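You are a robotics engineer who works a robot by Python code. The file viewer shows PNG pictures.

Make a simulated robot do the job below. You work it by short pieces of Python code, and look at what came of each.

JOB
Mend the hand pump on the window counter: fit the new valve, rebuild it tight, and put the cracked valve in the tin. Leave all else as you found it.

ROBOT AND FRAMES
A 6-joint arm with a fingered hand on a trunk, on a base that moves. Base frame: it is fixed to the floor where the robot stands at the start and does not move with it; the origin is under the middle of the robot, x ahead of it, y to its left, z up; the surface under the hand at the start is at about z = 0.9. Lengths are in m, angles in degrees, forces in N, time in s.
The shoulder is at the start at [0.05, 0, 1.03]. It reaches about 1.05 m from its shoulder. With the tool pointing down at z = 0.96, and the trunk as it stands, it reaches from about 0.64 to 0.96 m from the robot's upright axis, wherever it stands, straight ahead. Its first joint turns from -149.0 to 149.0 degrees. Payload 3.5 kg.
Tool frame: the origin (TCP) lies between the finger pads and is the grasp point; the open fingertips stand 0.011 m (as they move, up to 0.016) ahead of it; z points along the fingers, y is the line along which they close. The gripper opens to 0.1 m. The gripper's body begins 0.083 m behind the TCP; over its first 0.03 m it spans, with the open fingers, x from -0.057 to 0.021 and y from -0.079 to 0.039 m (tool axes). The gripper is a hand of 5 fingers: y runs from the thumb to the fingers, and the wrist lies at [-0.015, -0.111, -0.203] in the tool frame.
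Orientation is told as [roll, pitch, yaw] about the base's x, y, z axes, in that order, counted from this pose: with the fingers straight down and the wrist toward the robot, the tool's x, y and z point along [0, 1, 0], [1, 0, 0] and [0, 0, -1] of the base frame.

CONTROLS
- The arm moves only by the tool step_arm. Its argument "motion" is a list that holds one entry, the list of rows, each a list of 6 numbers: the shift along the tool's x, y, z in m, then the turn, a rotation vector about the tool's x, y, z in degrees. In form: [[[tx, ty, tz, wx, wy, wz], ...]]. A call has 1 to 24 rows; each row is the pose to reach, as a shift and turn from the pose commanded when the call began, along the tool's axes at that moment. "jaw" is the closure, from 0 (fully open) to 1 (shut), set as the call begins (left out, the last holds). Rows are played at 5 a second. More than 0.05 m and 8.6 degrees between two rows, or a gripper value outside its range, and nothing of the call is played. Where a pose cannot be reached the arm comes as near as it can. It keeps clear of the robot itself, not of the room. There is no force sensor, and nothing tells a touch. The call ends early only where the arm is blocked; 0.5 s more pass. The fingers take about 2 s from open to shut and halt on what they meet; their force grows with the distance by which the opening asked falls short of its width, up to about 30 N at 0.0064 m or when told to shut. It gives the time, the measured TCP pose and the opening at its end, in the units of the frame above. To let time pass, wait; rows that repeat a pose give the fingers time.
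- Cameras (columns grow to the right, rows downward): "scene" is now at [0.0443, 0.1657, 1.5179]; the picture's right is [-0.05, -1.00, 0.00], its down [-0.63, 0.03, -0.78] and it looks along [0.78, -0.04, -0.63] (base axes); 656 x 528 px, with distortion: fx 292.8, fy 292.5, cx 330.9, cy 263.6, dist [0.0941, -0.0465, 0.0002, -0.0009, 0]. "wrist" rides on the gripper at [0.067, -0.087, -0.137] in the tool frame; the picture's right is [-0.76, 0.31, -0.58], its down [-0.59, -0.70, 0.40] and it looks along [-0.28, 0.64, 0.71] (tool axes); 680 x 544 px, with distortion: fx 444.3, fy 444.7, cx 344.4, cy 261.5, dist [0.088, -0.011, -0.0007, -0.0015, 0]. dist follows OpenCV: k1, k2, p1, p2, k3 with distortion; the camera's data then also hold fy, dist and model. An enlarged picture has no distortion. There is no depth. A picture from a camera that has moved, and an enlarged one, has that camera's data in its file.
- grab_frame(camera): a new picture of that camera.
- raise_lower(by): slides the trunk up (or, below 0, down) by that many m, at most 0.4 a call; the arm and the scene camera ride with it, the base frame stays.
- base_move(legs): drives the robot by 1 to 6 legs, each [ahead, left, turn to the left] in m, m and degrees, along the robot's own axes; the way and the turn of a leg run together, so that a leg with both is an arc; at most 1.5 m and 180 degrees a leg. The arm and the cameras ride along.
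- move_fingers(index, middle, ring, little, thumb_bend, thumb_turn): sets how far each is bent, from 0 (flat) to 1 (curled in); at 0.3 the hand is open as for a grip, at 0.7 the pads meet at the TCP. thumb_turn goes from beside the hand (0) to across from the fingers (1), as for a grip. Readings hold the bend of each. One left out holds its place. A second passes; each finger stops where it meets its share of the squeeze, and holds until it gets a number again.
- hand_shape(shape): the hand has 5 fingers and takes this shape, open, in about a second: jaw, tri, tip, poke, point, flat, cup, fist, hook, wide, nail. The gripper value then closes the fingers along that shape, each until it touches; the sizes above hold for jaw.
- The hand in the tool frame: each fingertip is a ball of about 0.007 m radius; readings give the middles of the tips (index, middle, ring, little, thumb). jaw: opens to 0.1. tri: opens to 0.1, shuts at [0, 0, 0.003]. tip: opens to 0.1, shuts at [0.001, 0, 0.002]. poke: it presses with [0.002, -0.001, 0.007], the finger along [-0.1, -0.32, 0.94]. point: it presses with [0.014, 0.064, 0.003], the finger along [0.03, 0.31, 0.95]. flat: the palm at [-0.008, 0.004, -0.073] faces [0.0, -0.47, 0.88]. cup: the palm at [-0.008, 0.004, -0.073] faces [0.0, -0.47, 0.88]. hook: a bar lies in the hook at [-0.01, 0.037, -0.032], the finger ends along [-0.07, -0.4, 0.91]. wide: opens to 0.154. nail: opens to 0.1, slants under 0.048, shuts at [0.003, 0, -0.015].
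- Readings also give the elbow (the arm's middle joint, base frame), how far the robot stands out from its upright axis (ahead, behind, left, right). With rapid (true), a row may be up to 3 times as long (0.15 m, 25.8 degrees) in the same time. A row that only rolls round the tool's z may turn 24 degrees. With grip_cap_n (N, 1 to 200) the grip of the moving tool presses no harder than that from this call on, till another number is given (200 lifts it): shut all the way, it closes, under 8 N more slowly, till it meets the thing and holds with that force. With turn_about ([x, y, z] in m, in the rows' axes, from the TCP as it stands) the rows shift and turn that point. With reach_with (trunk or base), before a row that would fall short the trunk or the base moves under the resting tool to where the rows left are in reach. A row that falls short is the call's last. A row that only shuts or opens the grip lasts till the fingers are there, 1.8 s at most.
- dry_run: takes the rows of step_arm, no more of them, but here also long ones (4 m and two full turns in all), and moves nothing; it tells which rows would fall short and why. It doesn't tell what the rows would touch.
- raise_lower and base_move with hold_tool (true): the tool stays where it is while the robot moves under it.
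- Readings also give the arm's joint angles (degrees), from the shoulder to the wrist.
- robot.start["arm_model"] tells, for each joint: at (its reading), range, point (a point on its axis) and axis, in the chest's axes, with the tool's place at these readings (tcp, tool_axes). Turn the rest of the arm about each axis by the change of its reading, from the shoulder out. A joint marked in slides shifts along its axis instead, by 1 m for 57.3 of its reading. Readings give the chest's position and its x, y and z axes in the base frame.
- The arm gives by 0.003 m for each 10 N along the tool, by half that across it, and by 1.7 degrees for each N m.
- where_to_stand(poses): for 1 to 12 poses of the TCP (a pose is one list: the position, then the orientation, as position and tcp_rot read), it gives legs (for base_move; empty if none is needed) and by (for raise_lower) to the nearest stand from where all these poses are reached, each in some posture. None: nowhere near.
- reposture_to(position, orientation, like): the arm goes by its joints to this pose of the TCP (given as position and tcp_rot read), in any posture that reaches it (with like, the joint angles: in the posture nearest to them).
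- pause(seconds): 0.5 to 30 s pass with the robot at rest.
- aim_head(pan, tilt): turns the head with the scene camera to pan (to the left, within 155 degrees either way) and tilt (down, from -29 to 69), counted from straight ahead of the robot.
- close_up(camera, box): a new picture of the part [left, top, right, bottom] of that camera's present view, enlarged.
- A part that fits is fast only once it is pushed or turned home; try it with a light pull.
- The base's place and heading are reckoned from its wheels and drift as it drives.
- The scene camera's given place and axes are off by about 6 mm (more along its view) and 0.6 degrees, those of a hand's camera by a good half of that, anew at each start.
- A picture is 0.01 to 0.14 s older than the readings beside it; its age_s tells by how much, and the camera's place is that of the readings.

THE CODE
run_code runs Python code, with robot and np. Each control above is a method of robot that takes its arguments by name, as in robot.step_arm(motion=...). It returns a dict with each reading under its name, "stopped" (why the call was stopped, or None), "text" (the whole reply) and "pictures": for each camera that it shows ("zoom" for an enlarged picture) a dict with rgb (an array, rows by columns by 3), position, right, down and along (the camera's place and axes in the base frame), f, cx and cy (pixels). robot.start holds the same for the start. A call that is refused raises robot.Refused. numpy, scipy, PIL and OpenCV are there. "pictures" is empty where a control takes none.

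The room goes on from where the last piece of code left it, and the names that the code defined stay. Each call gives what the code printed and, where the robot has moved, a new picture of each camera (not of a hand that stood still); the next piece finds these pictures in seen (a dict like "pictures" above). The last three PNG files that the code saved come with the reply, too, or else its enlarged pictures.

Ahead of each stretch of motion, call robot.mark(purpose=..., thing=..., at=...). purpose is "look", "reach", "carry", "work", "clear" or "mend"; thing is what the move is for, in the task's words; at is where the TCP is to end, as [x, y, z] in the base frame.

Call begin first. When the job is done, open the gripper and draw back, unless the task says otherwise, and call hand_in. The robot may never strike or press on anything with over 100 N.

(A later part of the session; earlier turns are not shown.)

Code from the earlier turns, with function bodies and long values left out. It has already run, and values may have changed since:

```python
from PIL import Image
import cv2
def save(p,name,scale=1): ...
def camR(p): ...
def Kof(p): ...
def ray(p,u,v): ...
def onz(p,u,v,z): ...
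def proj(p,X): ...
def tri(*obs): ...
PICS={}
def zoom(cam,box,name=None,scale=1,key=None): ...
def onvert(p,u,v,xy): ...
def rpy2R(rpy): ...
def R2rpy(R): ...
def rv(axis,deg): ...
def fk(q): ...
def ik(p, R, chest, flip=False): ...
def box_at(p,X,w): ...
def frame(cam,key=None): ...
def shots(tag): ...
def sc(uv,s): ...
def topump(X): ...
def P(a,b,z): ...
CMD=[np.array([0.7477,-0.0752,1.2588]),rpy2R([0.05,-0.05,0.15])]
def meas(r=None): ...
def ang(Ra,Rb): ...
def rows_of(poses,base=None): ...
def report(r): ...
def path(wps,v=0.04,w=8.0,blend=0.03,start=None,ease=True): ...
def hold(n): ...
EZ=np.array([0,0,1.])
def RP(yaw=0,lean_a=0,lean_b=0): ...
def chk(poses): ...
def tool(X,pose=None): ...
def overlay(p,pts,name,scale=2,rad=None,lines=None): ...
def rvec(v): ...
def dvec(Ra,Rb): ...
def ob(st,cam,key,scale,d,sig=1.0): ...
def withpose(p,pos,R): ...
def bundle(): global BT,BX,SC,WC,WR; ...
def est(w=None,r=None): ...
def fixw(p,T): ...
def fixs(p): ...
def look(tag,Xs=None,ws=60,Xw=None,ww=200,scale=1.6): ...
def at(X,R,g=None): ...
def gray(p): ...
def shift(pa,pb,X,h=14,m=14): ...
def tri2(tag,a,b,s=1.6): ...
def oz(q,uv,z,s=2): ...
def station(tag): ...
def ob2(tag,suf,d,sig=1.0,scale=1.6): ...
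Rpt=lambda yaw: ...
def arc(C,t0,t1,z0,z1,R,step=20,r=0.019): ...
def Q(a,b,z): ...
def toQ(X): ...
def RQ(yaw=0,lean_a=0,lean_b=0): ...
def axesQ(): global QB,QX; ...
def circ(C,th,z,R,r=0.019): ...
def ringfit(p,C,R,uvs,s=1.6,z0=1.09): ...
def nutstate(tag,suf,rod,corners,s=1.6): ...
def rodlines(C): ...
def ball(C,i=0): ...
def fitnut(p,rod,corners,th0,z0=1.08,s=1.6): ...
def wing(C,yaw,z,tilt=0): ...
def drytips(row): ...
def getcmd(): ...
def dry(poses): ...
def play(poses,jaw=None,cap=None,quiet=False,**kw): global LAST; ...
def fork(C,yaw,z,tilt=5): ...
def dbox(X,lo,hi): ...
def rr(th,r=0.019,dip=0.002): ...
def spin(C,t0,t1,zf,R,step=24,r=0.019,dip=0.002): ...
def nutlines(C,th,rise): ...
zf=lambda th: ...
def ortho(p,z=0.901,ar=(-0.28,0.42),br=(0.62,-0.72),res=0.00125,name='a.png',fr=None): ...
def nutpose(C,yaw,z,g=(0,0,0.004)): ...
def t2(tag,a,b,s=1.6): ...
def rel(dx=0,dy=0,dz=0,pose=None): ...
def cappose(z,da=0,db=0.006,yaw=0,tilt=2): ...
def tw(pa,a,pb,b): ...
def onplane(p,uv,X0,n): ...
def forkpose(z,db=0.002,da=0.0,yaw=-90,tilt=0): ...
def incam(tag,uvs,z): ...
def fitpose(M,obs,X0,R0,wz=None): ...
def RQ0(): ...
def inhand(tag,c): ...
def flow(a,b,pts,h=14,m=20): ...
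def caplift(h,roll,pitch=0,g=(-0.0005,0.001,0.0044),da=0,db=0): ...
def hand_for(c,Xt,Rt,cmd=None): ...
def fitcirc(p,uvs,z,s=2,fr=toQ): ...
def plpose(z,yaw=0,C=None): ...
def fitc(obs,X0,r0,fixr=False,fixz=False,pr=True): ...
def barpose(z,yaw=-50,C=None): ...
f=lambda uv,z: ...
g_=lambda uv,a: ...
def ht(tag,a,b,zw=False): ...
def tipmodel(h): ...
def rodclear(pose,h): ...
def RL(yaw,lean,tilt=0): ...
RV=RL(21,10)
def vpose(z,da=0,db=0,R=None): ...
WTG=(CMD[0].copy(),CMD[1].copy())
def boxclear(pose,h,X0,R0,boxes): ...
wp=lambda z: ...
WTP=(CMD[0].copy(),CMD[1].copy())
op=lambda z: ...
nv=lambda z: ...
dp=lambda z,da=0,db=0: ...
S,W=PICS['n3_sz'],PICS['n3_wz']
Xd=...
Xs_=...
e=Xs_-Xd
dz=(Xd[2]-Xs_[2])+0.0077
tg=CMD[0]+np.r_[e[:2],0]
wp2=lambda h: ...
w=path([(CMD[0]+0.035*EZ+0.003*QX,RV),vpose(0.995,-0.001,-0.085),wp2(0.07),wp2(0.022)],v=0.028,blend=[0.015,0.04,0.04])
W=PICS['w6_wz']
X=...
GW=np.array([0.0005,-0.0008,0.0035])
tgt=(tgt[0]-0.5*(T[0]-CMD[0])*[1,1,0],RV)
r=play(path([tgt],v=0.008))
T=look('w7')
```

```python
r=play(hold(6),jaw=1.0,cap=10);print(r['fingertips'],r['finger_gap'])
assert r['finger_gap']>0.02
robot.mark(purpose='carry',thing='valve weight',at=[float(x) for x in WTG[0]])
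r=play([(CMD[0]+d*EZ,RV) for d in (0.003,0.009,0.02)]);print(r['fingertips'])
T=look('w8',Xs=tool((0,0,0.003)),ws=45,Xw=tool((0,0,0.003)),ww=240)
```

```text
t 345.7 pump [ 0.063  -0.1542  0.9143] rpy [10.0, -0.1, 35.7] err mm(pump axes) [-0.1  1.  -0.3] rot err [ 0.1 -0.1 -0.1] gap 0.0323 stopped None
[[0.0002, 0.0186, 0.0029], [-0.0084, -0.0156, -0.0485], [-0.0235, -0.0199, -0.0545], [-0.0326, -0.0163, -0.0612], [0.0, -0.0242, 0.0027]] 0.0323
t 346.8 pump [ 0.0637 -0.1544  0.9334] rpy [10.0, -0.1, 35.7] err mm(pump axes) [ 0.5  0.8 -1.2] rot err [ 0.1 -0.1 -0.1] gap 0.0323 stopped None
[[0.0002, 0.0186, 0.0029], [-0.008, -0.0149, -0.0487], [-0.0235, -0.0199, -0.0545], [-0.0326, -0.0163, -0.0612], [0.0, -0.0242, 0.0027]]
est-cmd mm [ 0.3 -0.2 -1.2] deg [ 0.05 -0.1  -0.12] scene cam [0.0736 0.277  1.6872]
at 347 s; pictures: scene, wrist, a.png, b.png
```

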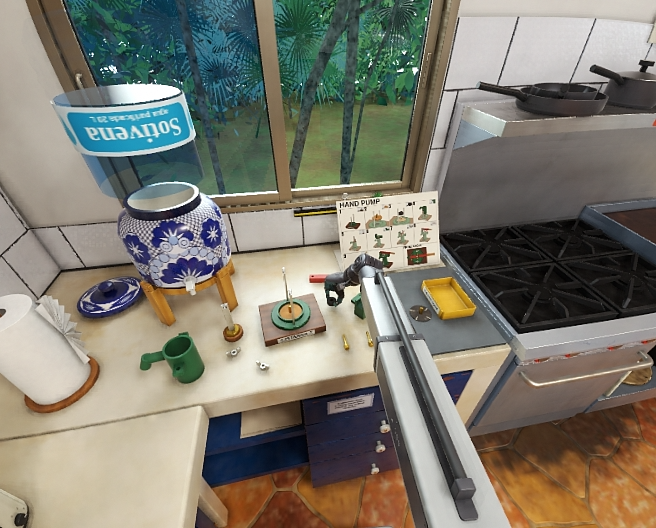

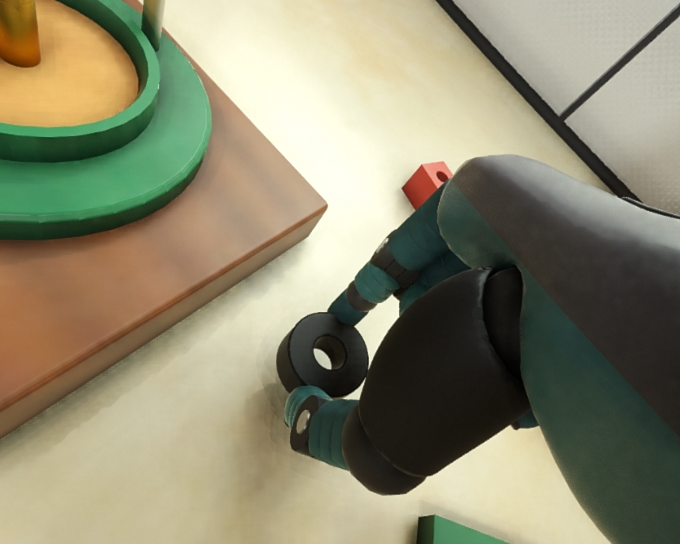

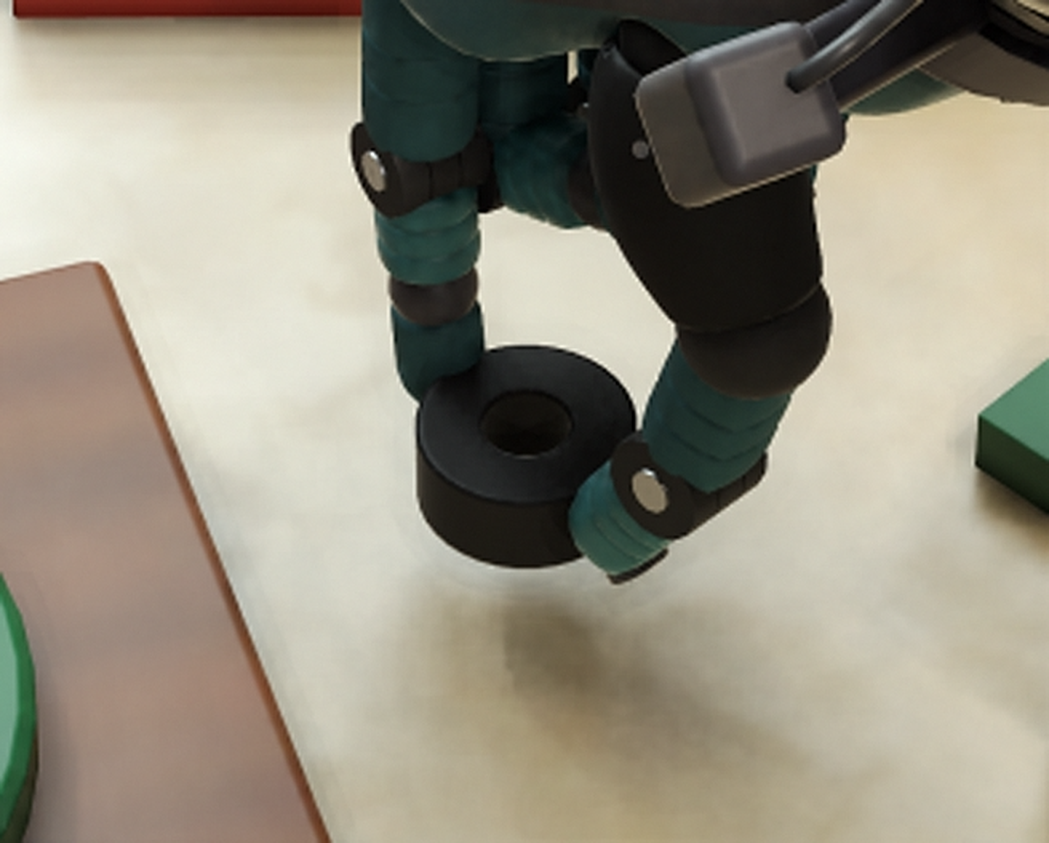

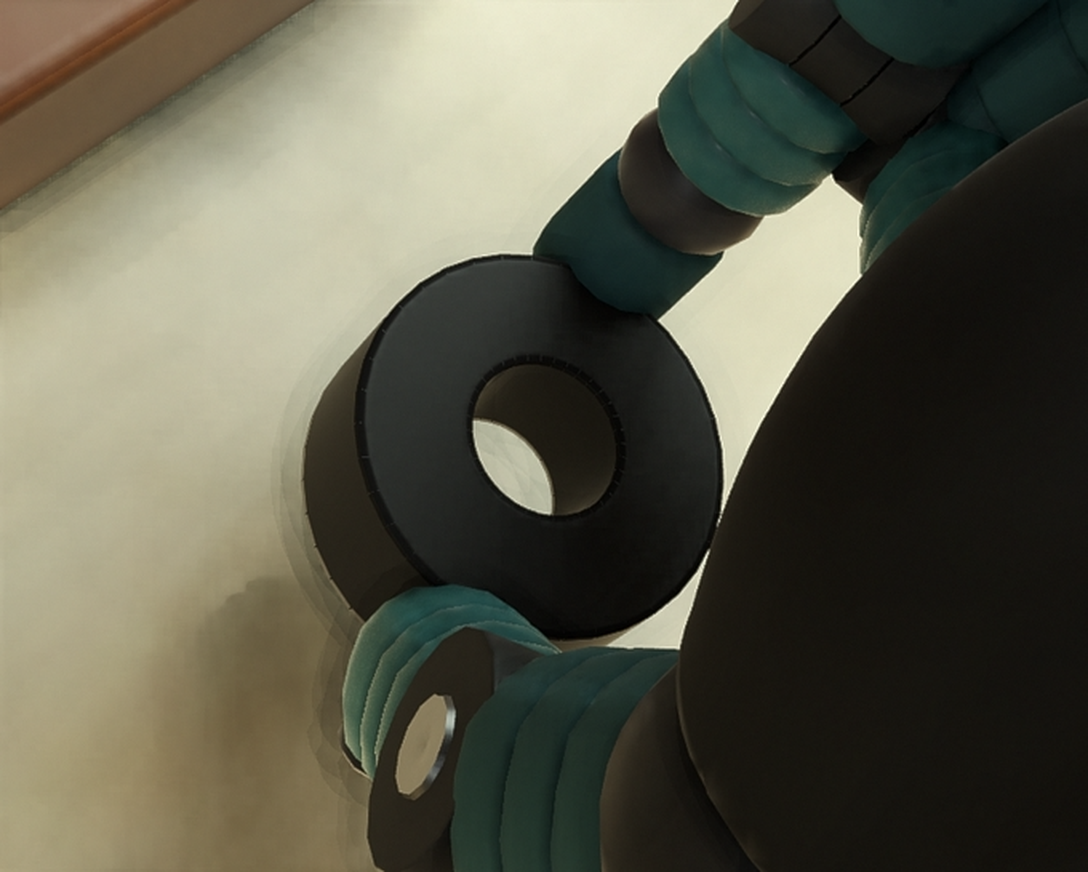

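```python
import inspect
print([k for k in PICS.keys()])
print(toQ(WTG[0]),toQ(CMD[0]))
Xh=t2('w8',(527,424),(547,437))
for k,n in (('w8_sz','a.png'),('w8_wz','b.png')):
    Image.fromarray(cv2.resize(np.ascontiguousarray(PICS[k]['rgb']).astype(np.uint8),None,fx=1.6,fy=1.6,interpolation=cv2.INTER_CUBIC)).save(n)
Image.fromarray(cv2.resize(np.ascontiguousarray(PICS['w8_s']['rgb']).astype(np.uint8),None,fx=1.6,fy=1.6,interpolation=cv2.INTER_CUBIC)).save('c.png')
```

```text
['s0_pump', 's0_floor', 's1', 's1_top', 's1_bot', 's1_mat', 's1_w', 's2', 's2_top', 's2_bot', 's2_mat', 's2_w', 'p1_s', 'p1_w', 'p1_sz', 'p1_wz', 'p1_tips', 'p1_sheet', 'g1_s', 'g1_w', 'g1_sz', 'g1_wz', 'g1c_s', 'g1c_w', 'g1c_sz', 'g1c_wz', 'g1d_s', 'g1d_w', 'g1d_sz', 'g1d_wz', 'g1e_s', 'g1e_w', 'g1e_sz', 'g1e_wz', 'g1f_s', 'g1f_w', 'g1f_sz', 'g1f_wz', 'g1g_s', 'g1g_w', 'g1g_sz', 'g1g_wz', 'g1h_s', 'g1h_w', 'g1h_sz', 'g1h_wz', 'g1i_s', 'g1i_w', 'g1i_sz', 'g1i_wz', 'g1j_s', 'g1j_w', 'g1j_sz', 'g1j_wz', 'l1_s', 'l1_w', 'l1_sz', 'l1_wz', 'r1_top', 'r1_bot', 'l1b_s', 'l1b_w', 'l1b_sz', 'l1b_wz', 'g2_s', 'g2_w', 'g2_sz', 'g2_wz', 'g2b_s', 'g2b_w', 'g2b_sz', 'g2b_wz', 'l2b_s', 'l2b_w', 'l2b_sz', 'l2b_wz', 'r2_top', 'gl_s', 'gl_w', 'gl_sz', 'gl_wz', 'glc_s', 'glc_w', 'glc_sz', 'glc_wz', 'glu_s', 'glu_w', 'glu_sz', 'glu_wz', 'glu2_s', 'glu2_w', 'glu2_sz', 'glu2_wz', 'll_s', 'll_w', 'll_sz', 'll_wz', 'r3_top', 'n1_s', 'n1_w', 'n1_sz', 'n1_wz', 'n1b_s', 'n1b_w', 'n1b_sz', 'n1b_wz', 'n1c_s', 'n1c_w', 'n1c_sz', 'n1c_wz', 'n1d_s', 'n1d_w', 'n1d_sz', 'n1d_wz', 'n1e_s', 'n1e_w', 'n1e_sz', 'n1e_wz', 'n1f_s', 'n1f_w', 'n1f_sz', 'n1f_wz', 'n1g_s', 'n1g_w', 'n1g_sz', 'n1g_wz', 'lev_s', 'n1h_s', 'n1h_w', 'n1h_wz', 'n1i_s', 'n1i_w', 'n1i_sz', 'n1i_wz', 'n1j_s', 'n1j_w', 'n1j_sz', 'n1j_wz', 'n1k_s', 'n1k_w', 'n1k_sz', 'n1k_wz',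 'n1l_s', 'n1l_w', 'n1l_sz', 'n1l_wz', 'n1m_s', 'n1m_w', 'n1m_sz', 'n1m_wz', 'n1n_s', 'n1n_w', 'n1n_wz', 'n1o_s', 'n1o_w', 'n1o_sz', 'n1o_wz', 'n1p_s', 'n1p_w', 'n1p_sz', 'n1p_wz', 'n1q_s', 'n1q_w', 'n1q_sz', 'n1q_wz', 'n1r_s', 'n1r_w', 'n1r_sz', 'n1r_wz', 'n1s_s', 'n1s_w', 'n1s_sz', 'n1s_wz', 'n1t_s', 'n1t_w', 'n1t_sz', 'n1t_wz', 'n1u_s', 'n1u_w', 'n1u_sz', 'n1u_wz', 'n1v_s', 'n1v_w', 'n1v_sz', 'n1v_wz', 'n1w_s', 'n1w_w', 'n1w_sz', 'n1w_wz', 'n1x_s', 'n1x_w', 'n1x_sz', 'n1x_wz', 'n1y_s', 'n1y_w', 'n1y_sz', 'n1y_wz', 'n1z_s', 'n1z_w', 'n1z_sz', 'n1z_wz', 'r4_top', 'n1zz_s', 'n1zz_w', 'n1zz_wz', 'f0', 'f1_s', 'f1_w', 'f1_sz', 'f1_wz', 'f2_s', 'f2_w', 'f2_wz', 'f3_s', 'f3_w', 'f3_sz', 'f3_wz', 'f4_s', 'f4_w', 'f4_sz', 'f5_s', 'f5_w', 'f5_sz', 'f6_s', 'f6_w', 'f6_sz', 'f6_wz', 'f7_s', 'f7_w', 'f7_sz', 'f7_wz', 'f8_s', 'f8_w', 'f8_sz', 'f8_wz', 'f9_s', 'f9_w', 'f9_sz', 'f9_wz', 'f10_s', 'f10_w', 'f10_sz', 'f10_wz', 'f10_c', 'f11_s', 'f11_w', 'f11_sz', 'f11_wz', 'f12_s', 'f12_w', 'f12_sz', 'f12_wz', 'f13_s', 'f13_w', 'f13_sz', 'f13_wz', 'f14_s', 'f14_w', 'f14_sz', 'f14_wz', 'f15_s', 'f15_w', 'f15_sz', 'f15_wz', 'f16_s', 'f16_w', 'f16_wz', 'c0_s', 'c0_w', 'c0_sz', 'c1_s', 'c1_w', 'c1_sz', 'c2_s', 'c2_w', 'c2_sz', 'c2_wz', 'c3_s', 'c3_w', 'c3_sz', 'c3_wz', 'c4_s', 'c4_w', 'c4_sz', 'c4_wz', 'c5_s', 'c5_w', 'c5_sz', 'c5_wz', 'c6_s', 'c6_w', 'c6_sz', 'c6_wz', 'c7_s', 'c7_w', 'c7_sz', 'c7_wz', 'c8_s', 'c8_w', 'c8_sz', 'c8_wz', 'c9_s', 'c9_w', 'c9_sz', 'c10_s', 'c10_w', 'c10_sz', 'c10_wz', 'c11_s', 'c11_w', 'c11_sz', 'c11_wz', 'top5', 'pl0_s', 'pl0_w', 'pl0_sz', 'pl0_wz', 'pl1_s', 'pl1_w', 'pl1_sz', 'pl1_wz', 'pl2_s', 'pl2_w', 'pl2_sz', 'pl2_wz', 'pl3_s', 'pl3_w', 'pl3_sz', 'pl3_wz', 'pl4_s', 'pl4_w', 'pl4_sz', 'pl4_wz', 'pl5_s', 'pl5_w', 'pl5_sz', 'pl5_wz', 'pl6_s', 'pl6_w', 'pl6_wz',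 'pl7_s', 'pl7_w', 'pl7_wz', 'b0_s', 'b0_w', 'b0_sz', 'b0_wz', 'b1_s', 'b1_w', 'b1_wz', 'b2_s', 'b2_w', 'b2_wz', 'b3_s', 'b3_w', 'b3_sz', 'b4_s', 'b4_w', 'b4_sz', 'b5_s', 'b5_w', 'b6_s', 'b6_w', 'b6_sz', 'w0_s', 'w0_w', 'w0_sz', 'w0_wz', 'w1_s', 'w1_w', 'w1_sz', 'w1_wz', 'w2_s', 'w2_w', 'w2_sz', 'w2_wz', 'w3_s', 'w3_w', 'w3_sz', 'w3_wz', 'w4_s', 'w4_w', 'w4_sz', 'w4_wz', 'w5_s', 'w5_w', 'w5_sz', 'w5_wz', 'v0_s', 'v0_w', 'v0_sz', 'v0_wz', 'v1_s', 'v1_w', 'v1_sz', 'v1_wz', 'v2_s', 'v2_w', 'v3_s', 'v3_w', 'v3_sz', 'v3_wz', 'v4_s', 'v4_w', 'v4_sz', 'v4_wz', 'v5_s', 'v5_w', 'v5_sz', 'v5_wz', 'n0_s', 'n0_w', 'n0_sz', 'n0_wz', 'n2_s', 'n2_w', 'n2_sz', 'n2_wz', 'n3_s', 'n3_w', 'n3_sz', 'n3_wz', 'n4_s', 'n4_w', 'n4_sz', 'n4_wz', 'w6_s', 'w6_w', 'w6_sz', 'w6_wz', 'w7_s', 'w7_w', 'w8_s', 'w8_w', 'w8_sz', 'w8_wz']
[ 0.     -0.0027  0.9596] [ 0.0201 -0.1518  0.9346]
Q [ 0.0197 -0.1513  0.9332] tool [ 0.0009 -0.0005  0.0004] [0.0002, 0.0002]
at 347 s; pictures: a.png, b.png, c.png
```

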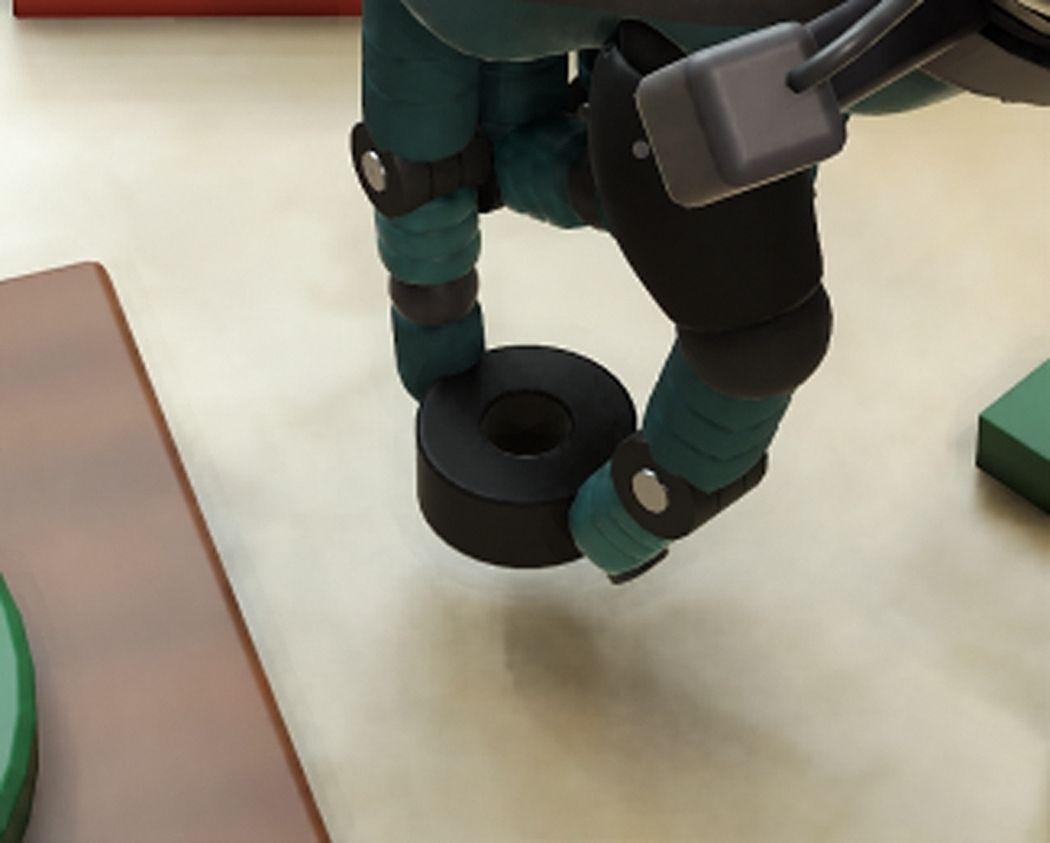

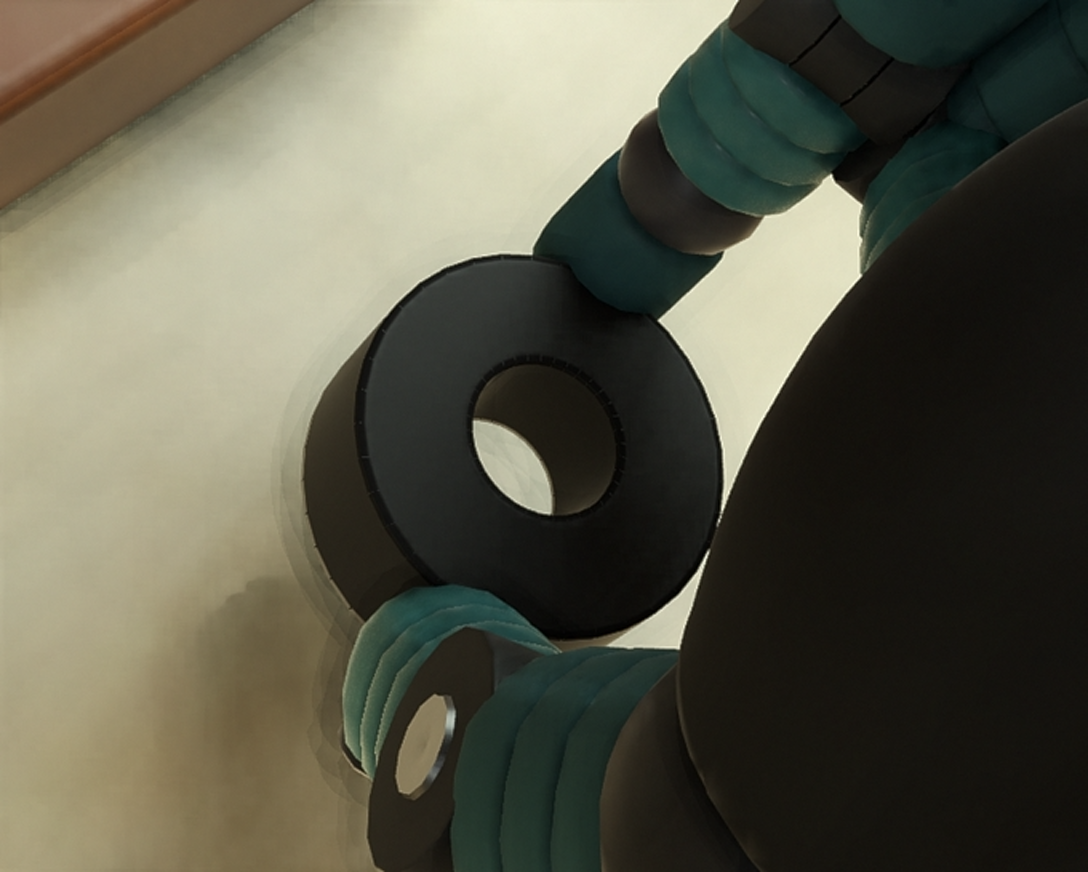

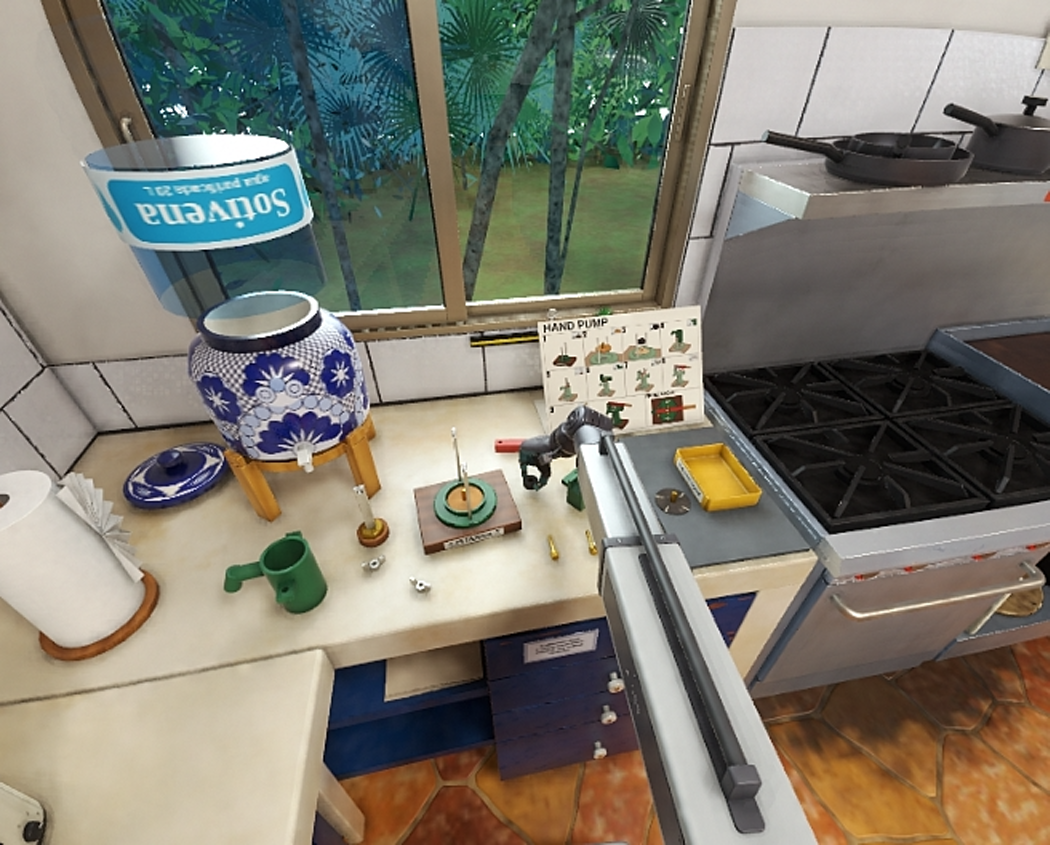

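```python
def ring(C,r,n=40,R=None):
    R=np.eye(3) if R is None else R
    return np.array([np.array(C)+R@np.array([r*np.cos(t),r*np.sin(t),0]) for t in np.linspace(0,2*np.pi,n)])
def wlines(C): return [ring(C,0.0167),ring(C,0.007),ring(C-[0,0,0.0135],0.0167),ring(C-[0,0,0.0135],0.007)]
overlay(PICS['w8_sz'],[],'a.png',1.6,lines=wlines(Xh));overlay(PICS['w8_wz'],[],'b.png',1.6,lines=wlines(Xh))
GW=PICS['w8_sz']['T'][1].T@(Xh-PICS['w8_sz']['T'][0]);print(GW)
def wpose(z,da=0,db=0): return at(Q(-0.001+da,-0.0005+db,z),RV,GW)
pp=path([at(Q(0.008,-0.125,0.992),RV,GW),at(Q(0.0,-0.07,0.997),RV,GW),wpose(0.993)],v=0.03,blend=0.03)
for p in pp: print(toQ(p[0]),rodclear(p,0.0215))
for z in (0.98,0.97,0.9605): print(rodclear(wpose(z),0.0215),rodclear(wpose(z),0.028))
print(dry(pp))
Image.fromarray(cv2.resize(np.ascontiguousarray(PICS['w6_sz']['rgb']).astype(np.uint8),None,fx=1.6,fy=1.6,interpolation=cv2.INTER_CUBIC)).save('c.png')
```

```text
[ 0.0009 -0.0005  0.0004]
[ 0.0174 -0.1455  0.9484] [(0.1149, 'cam'), (0.1236, 'idx'), (0.0423, 'mid')]
[ 0.0124 -0.1337  0.9732] [(0.1078, 'cam'), (0.1122, 'idx'), (0.0671, 'mid')]
[ 0.0073 -0.1134  0.991 ] [(0.0964, 'cam'), (0.0926, 'idx'), (0.085, 'mid')]
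[ 0.0032 -0.0863  0.9956] [(0.078, 'cam'), (0.0669, 'idx'), (0.0896, 'mid')]
[ 0.0009 -0.0584  0.9962] [(0.0606, 'cam'), (0.0414, 'idx'), (0.0762, 'mid')]
[ 0.0002 -0.0305  0.9949] [(0.0354, 'thenar'), (0.0185, 'idx'), (0.0649, 'mid')]
[-0.0001 -0.011   0.9938] [(0.0182, 'thenar'), (0.0084, 'idx'), (0.0637, 'mid')]
[-0.0002 -0.0012  0.9932] [(0.0105, 'thenar'), (0.0082, 'idx'), (0.0632, 'mid')]
[(0.0105, 'thenar'), (0.0082, 'idx'), (0.0502, 'mid')] [(0.0098, 'th'), (0.0082, 'idx'), (0.0502, 'mid')]
[(0.0105, 'thenar'), (0.0082, 'idx'), (0.0402, 'mid')] [(0.0098, 'th'), (0.0082, 'idx'), (0.0402, 'mid')]
[(0.0105, 'thenar'), (0.0082, 'idx'), (0.0307, 'mid')] [(0.0098, 'th'), (0.0082, 'idx'), (0.0307, 'mid')]
every row is in reach
at 347 s; pictures: scene, wrist, a.png, b.png, c.png
```

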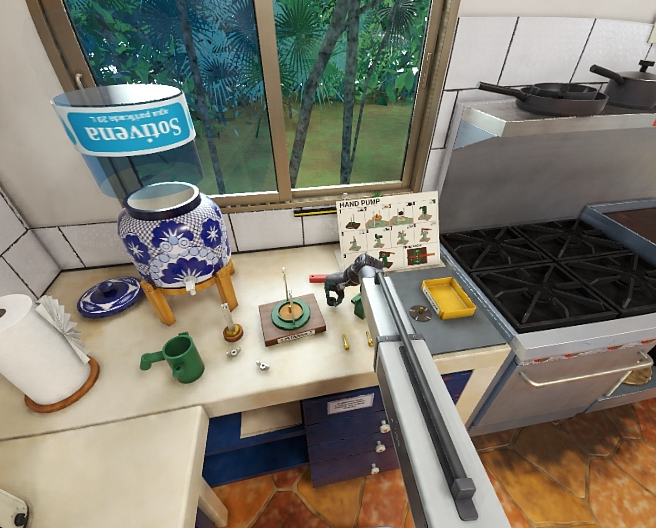

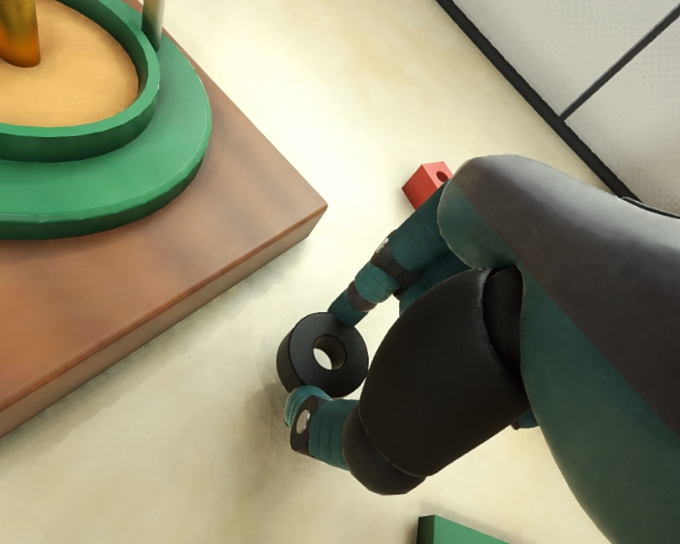

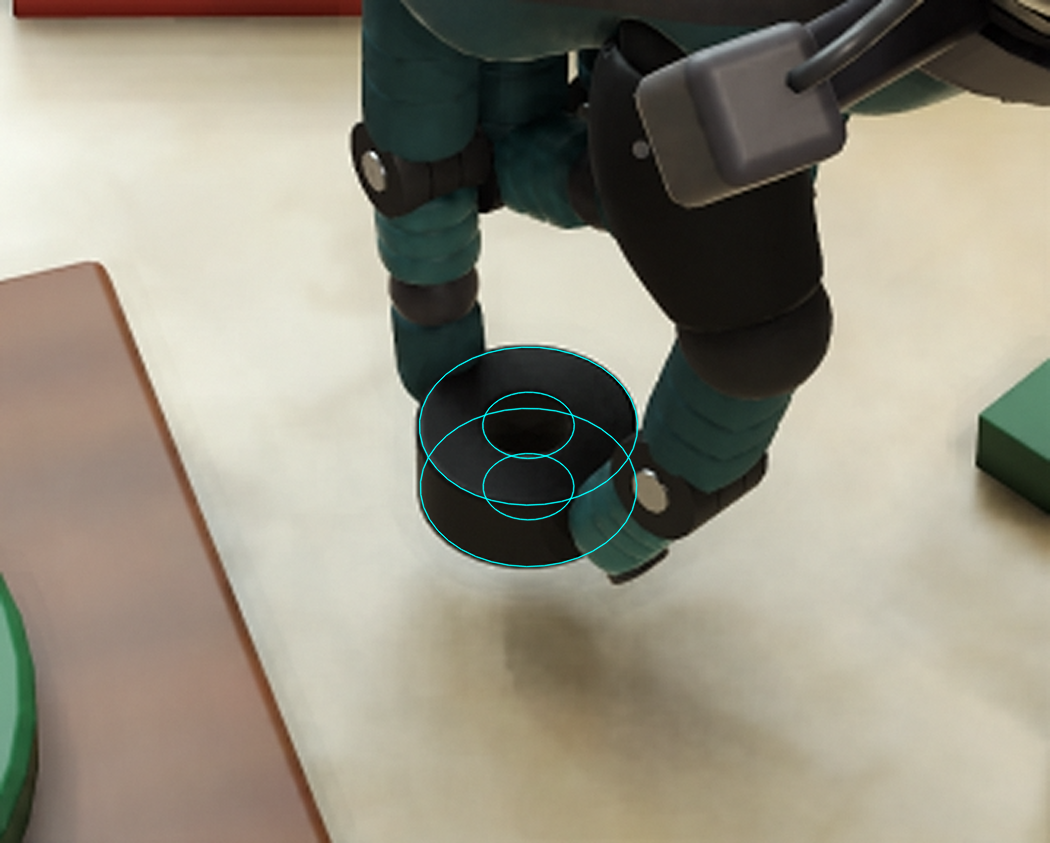

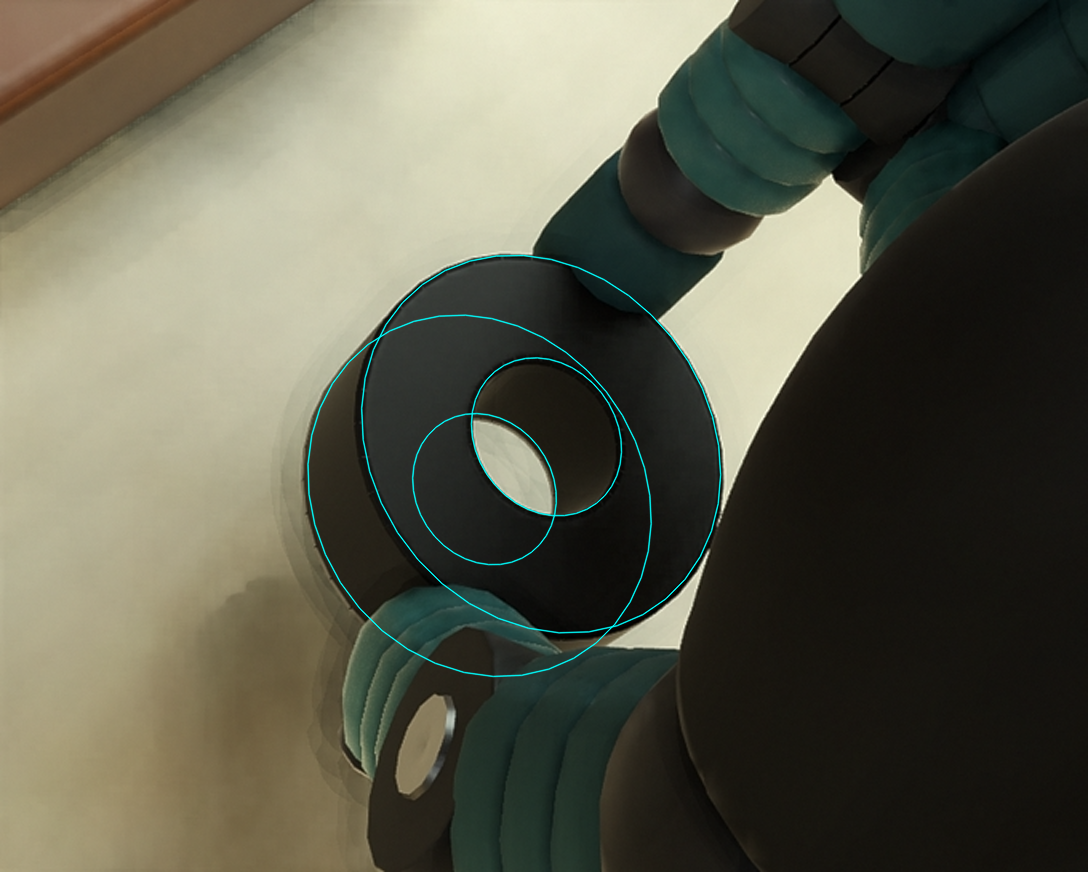

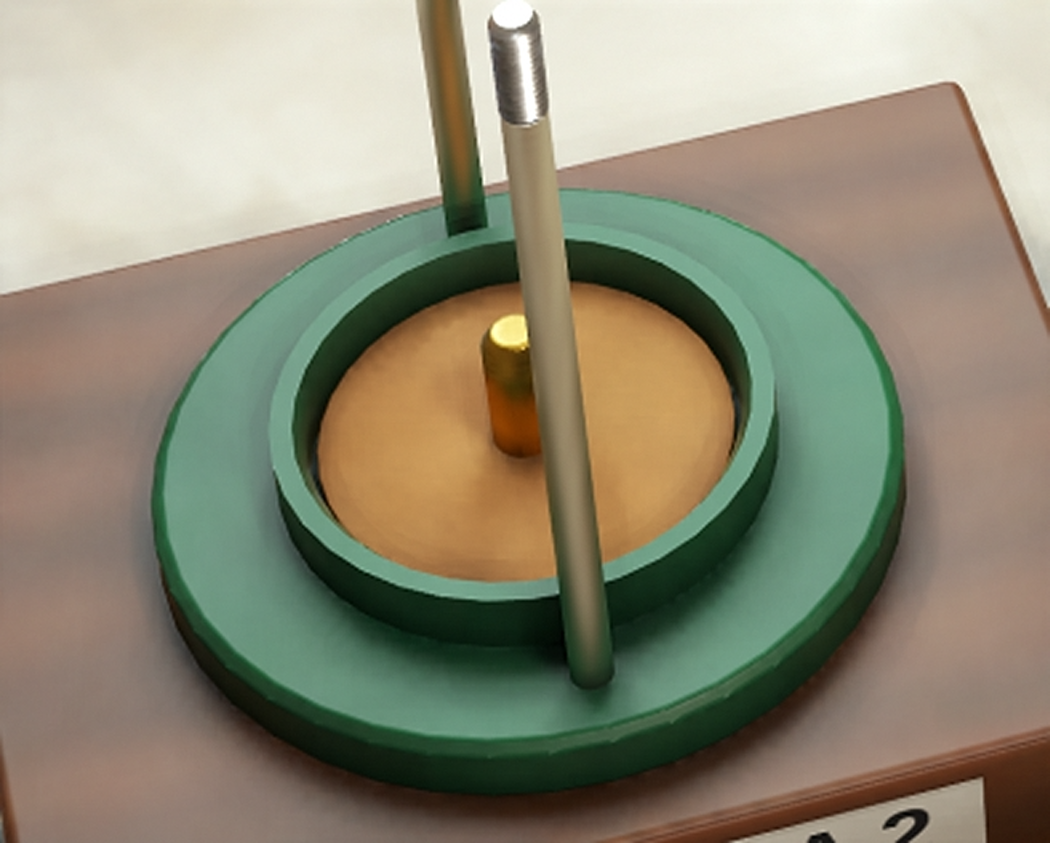

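```python
robot.mark(purpose='carry',thing='valve weight',at=[float(x) for x in wpose(0.9605)[0]])
play(pp)
look('w9',Q(0,0,0.98),30,Q(0,0,0.98),200)
```

```text
t 348.9 pump [ 0.0227 -0.0078  0.9928] rpy [9.9, -0.1, 35.7] err mm(pump axes) [ 0.5  1.2 -0.4] rot err [-0.  -0.1 -0.2] gap 0.0322 stopped None
est-cmd mm [ 0.6  0.9 -0.6] deg [-0.03 -0.14 -0.1 ] scene cam [0.0734 0.2775 1.6872]
at 349 s; pictures: scene, wrist, a.png, b.png
```

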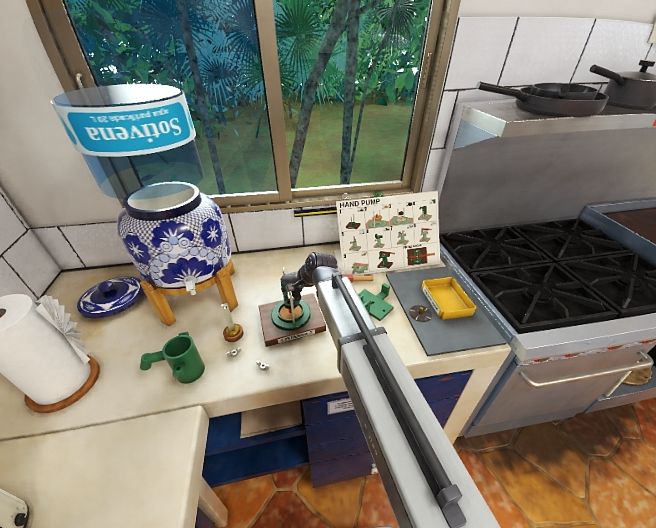

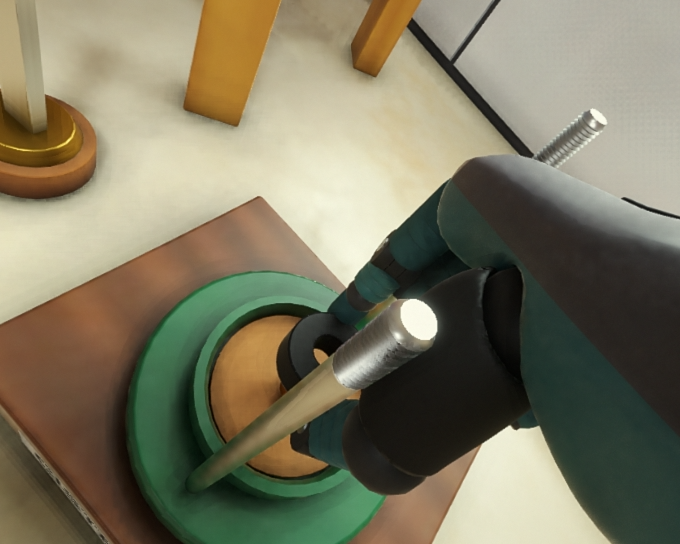

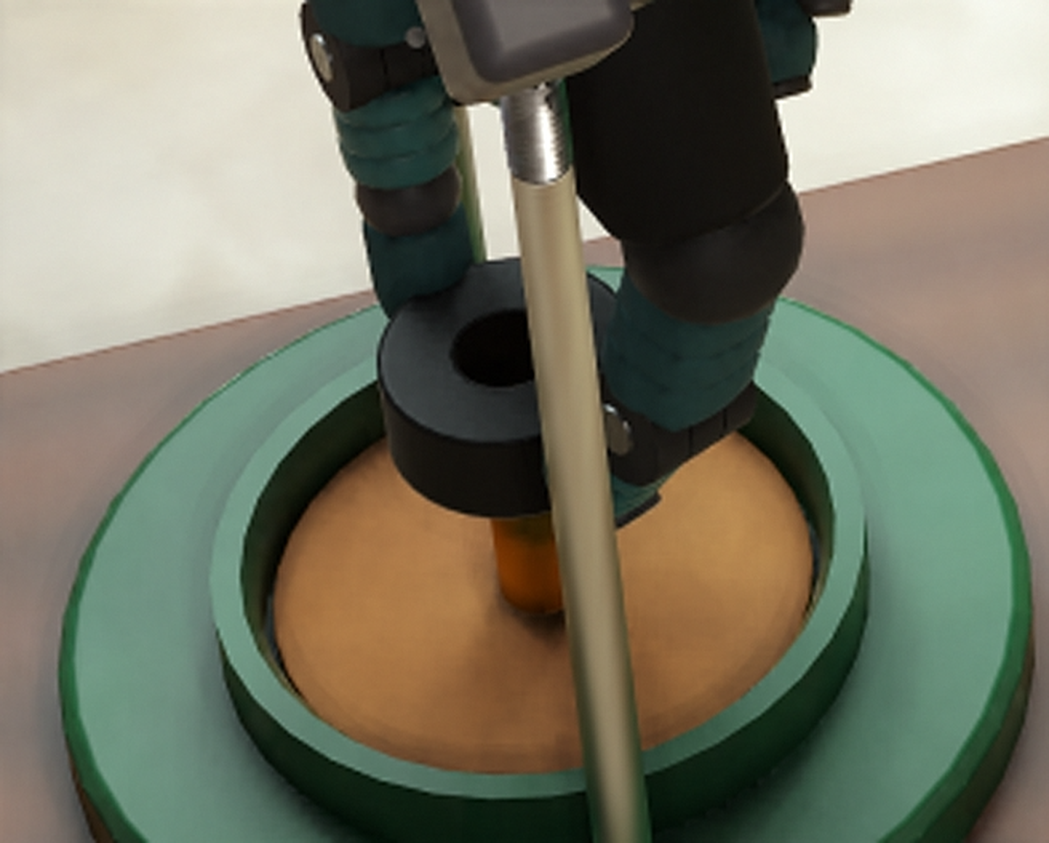

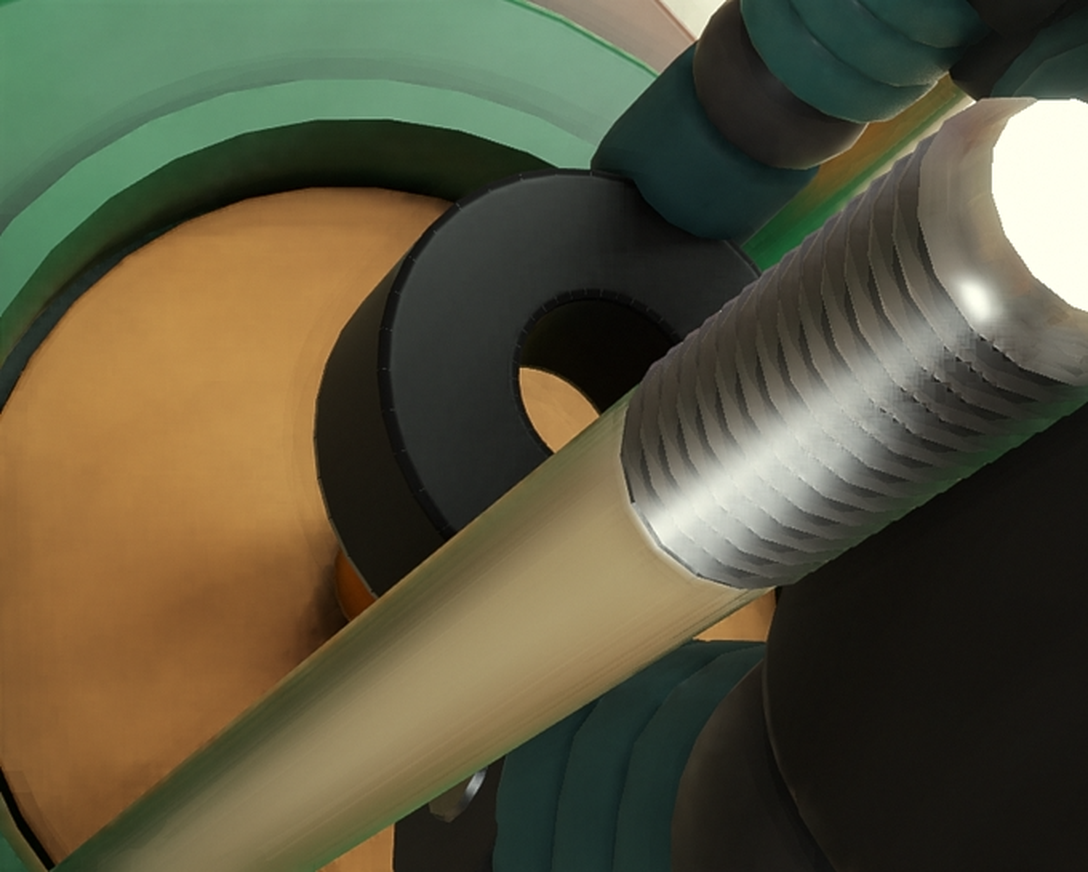

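```python
T=PICS['w9_sz']['T'];C=tool(GW,T);print(toQ(C))
S=Q(-0.001,-0.0005,0)
st=[ring(S+[0,0,0.9468],0.0053),ring(S+[0,0,0.973],0.0053),ring(Q(0,0,0.9545),0.040)]
overlay(PICS['w9_sz'],[],'a.png',1.6,lines=wlines(C)+st);overlay(PICS['w9_wz'],[],'b.png',1.6,lines=wlines(C)+st)
overlay(PICS['w6_sz'],[],'c.png',1.6,lines=st)
```

```text
[-0.0003  0.0003  0.9924]
at 349 s; pictures: a.png, b.png, c.png
```

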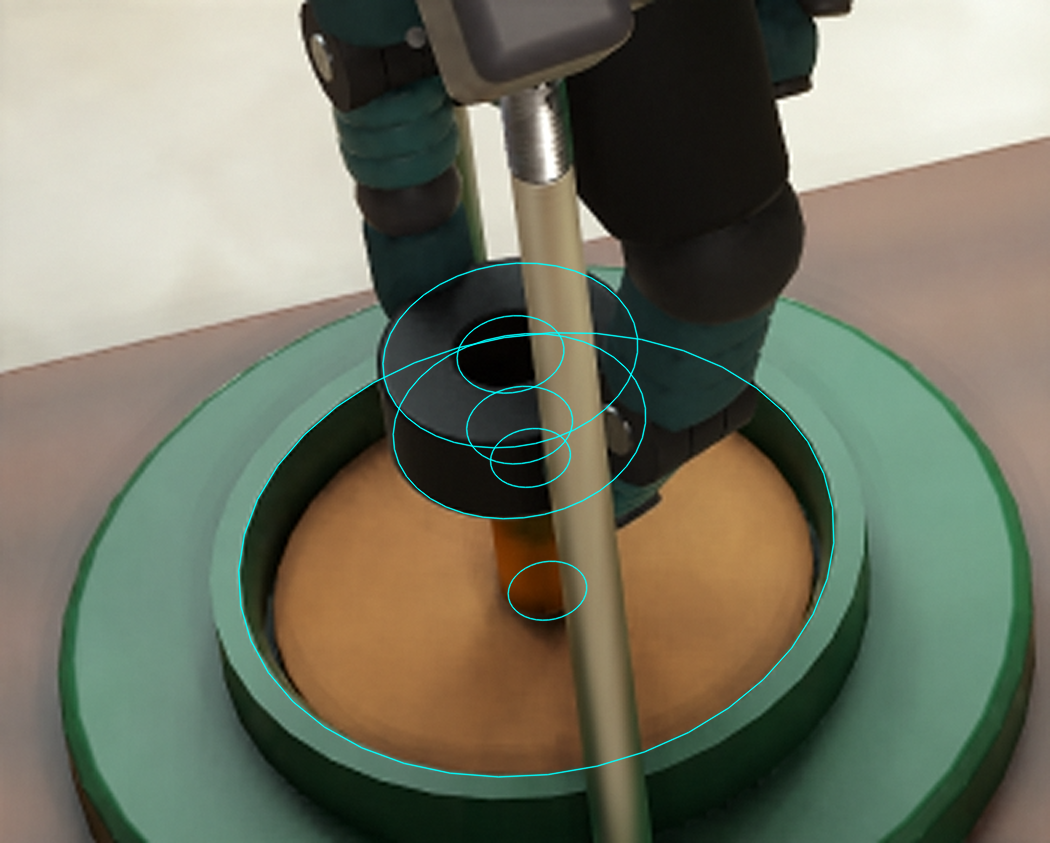

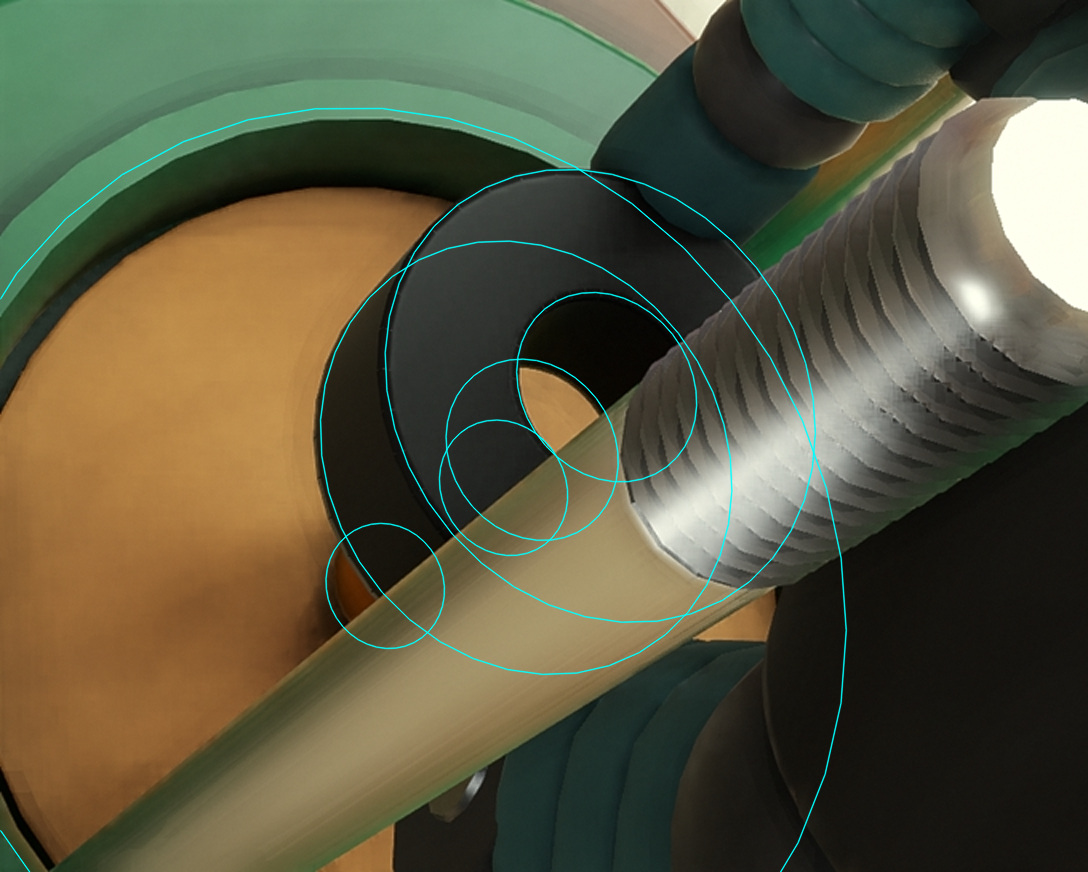

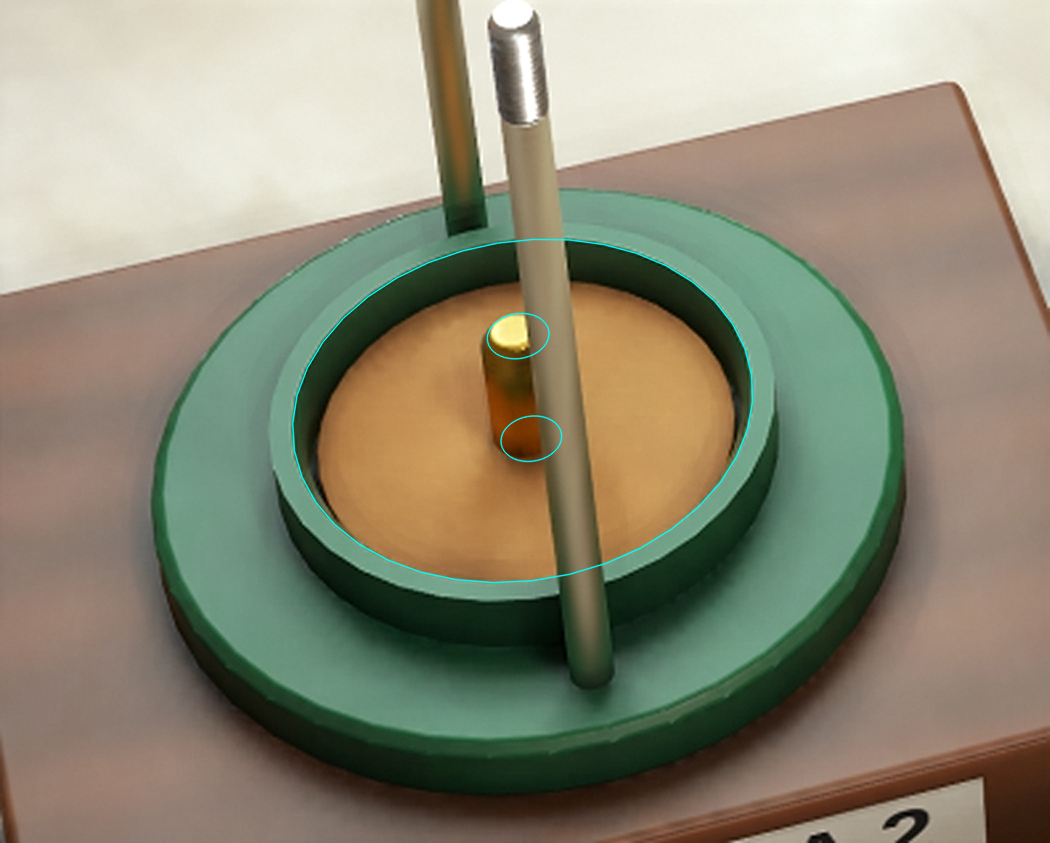

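```python
play(path([wpose(0.982),wpose(0.9612)],v=0.008,blend=0))
look('w10',Q(0,0,0.96),30,Q(0,0,0.96),200)
```

```text
t 350.5 pump [ 0.0213 -0.0082  0.9624] rpy [10.0, -0.1, 35.7] err mm(pump axes) [-0.8  0.8  1. ] rot err [ 0.1 -0.1 -0.1] gap 0.0322 stopped None
est-cmd mm [0.1 0.2 0.1] deg [ 0.06 -0.11 -0.09] scene cam [0.0734 0.2775 1.6872]
at 350 s; pictures: scene, wrist, a.png, b.png
```

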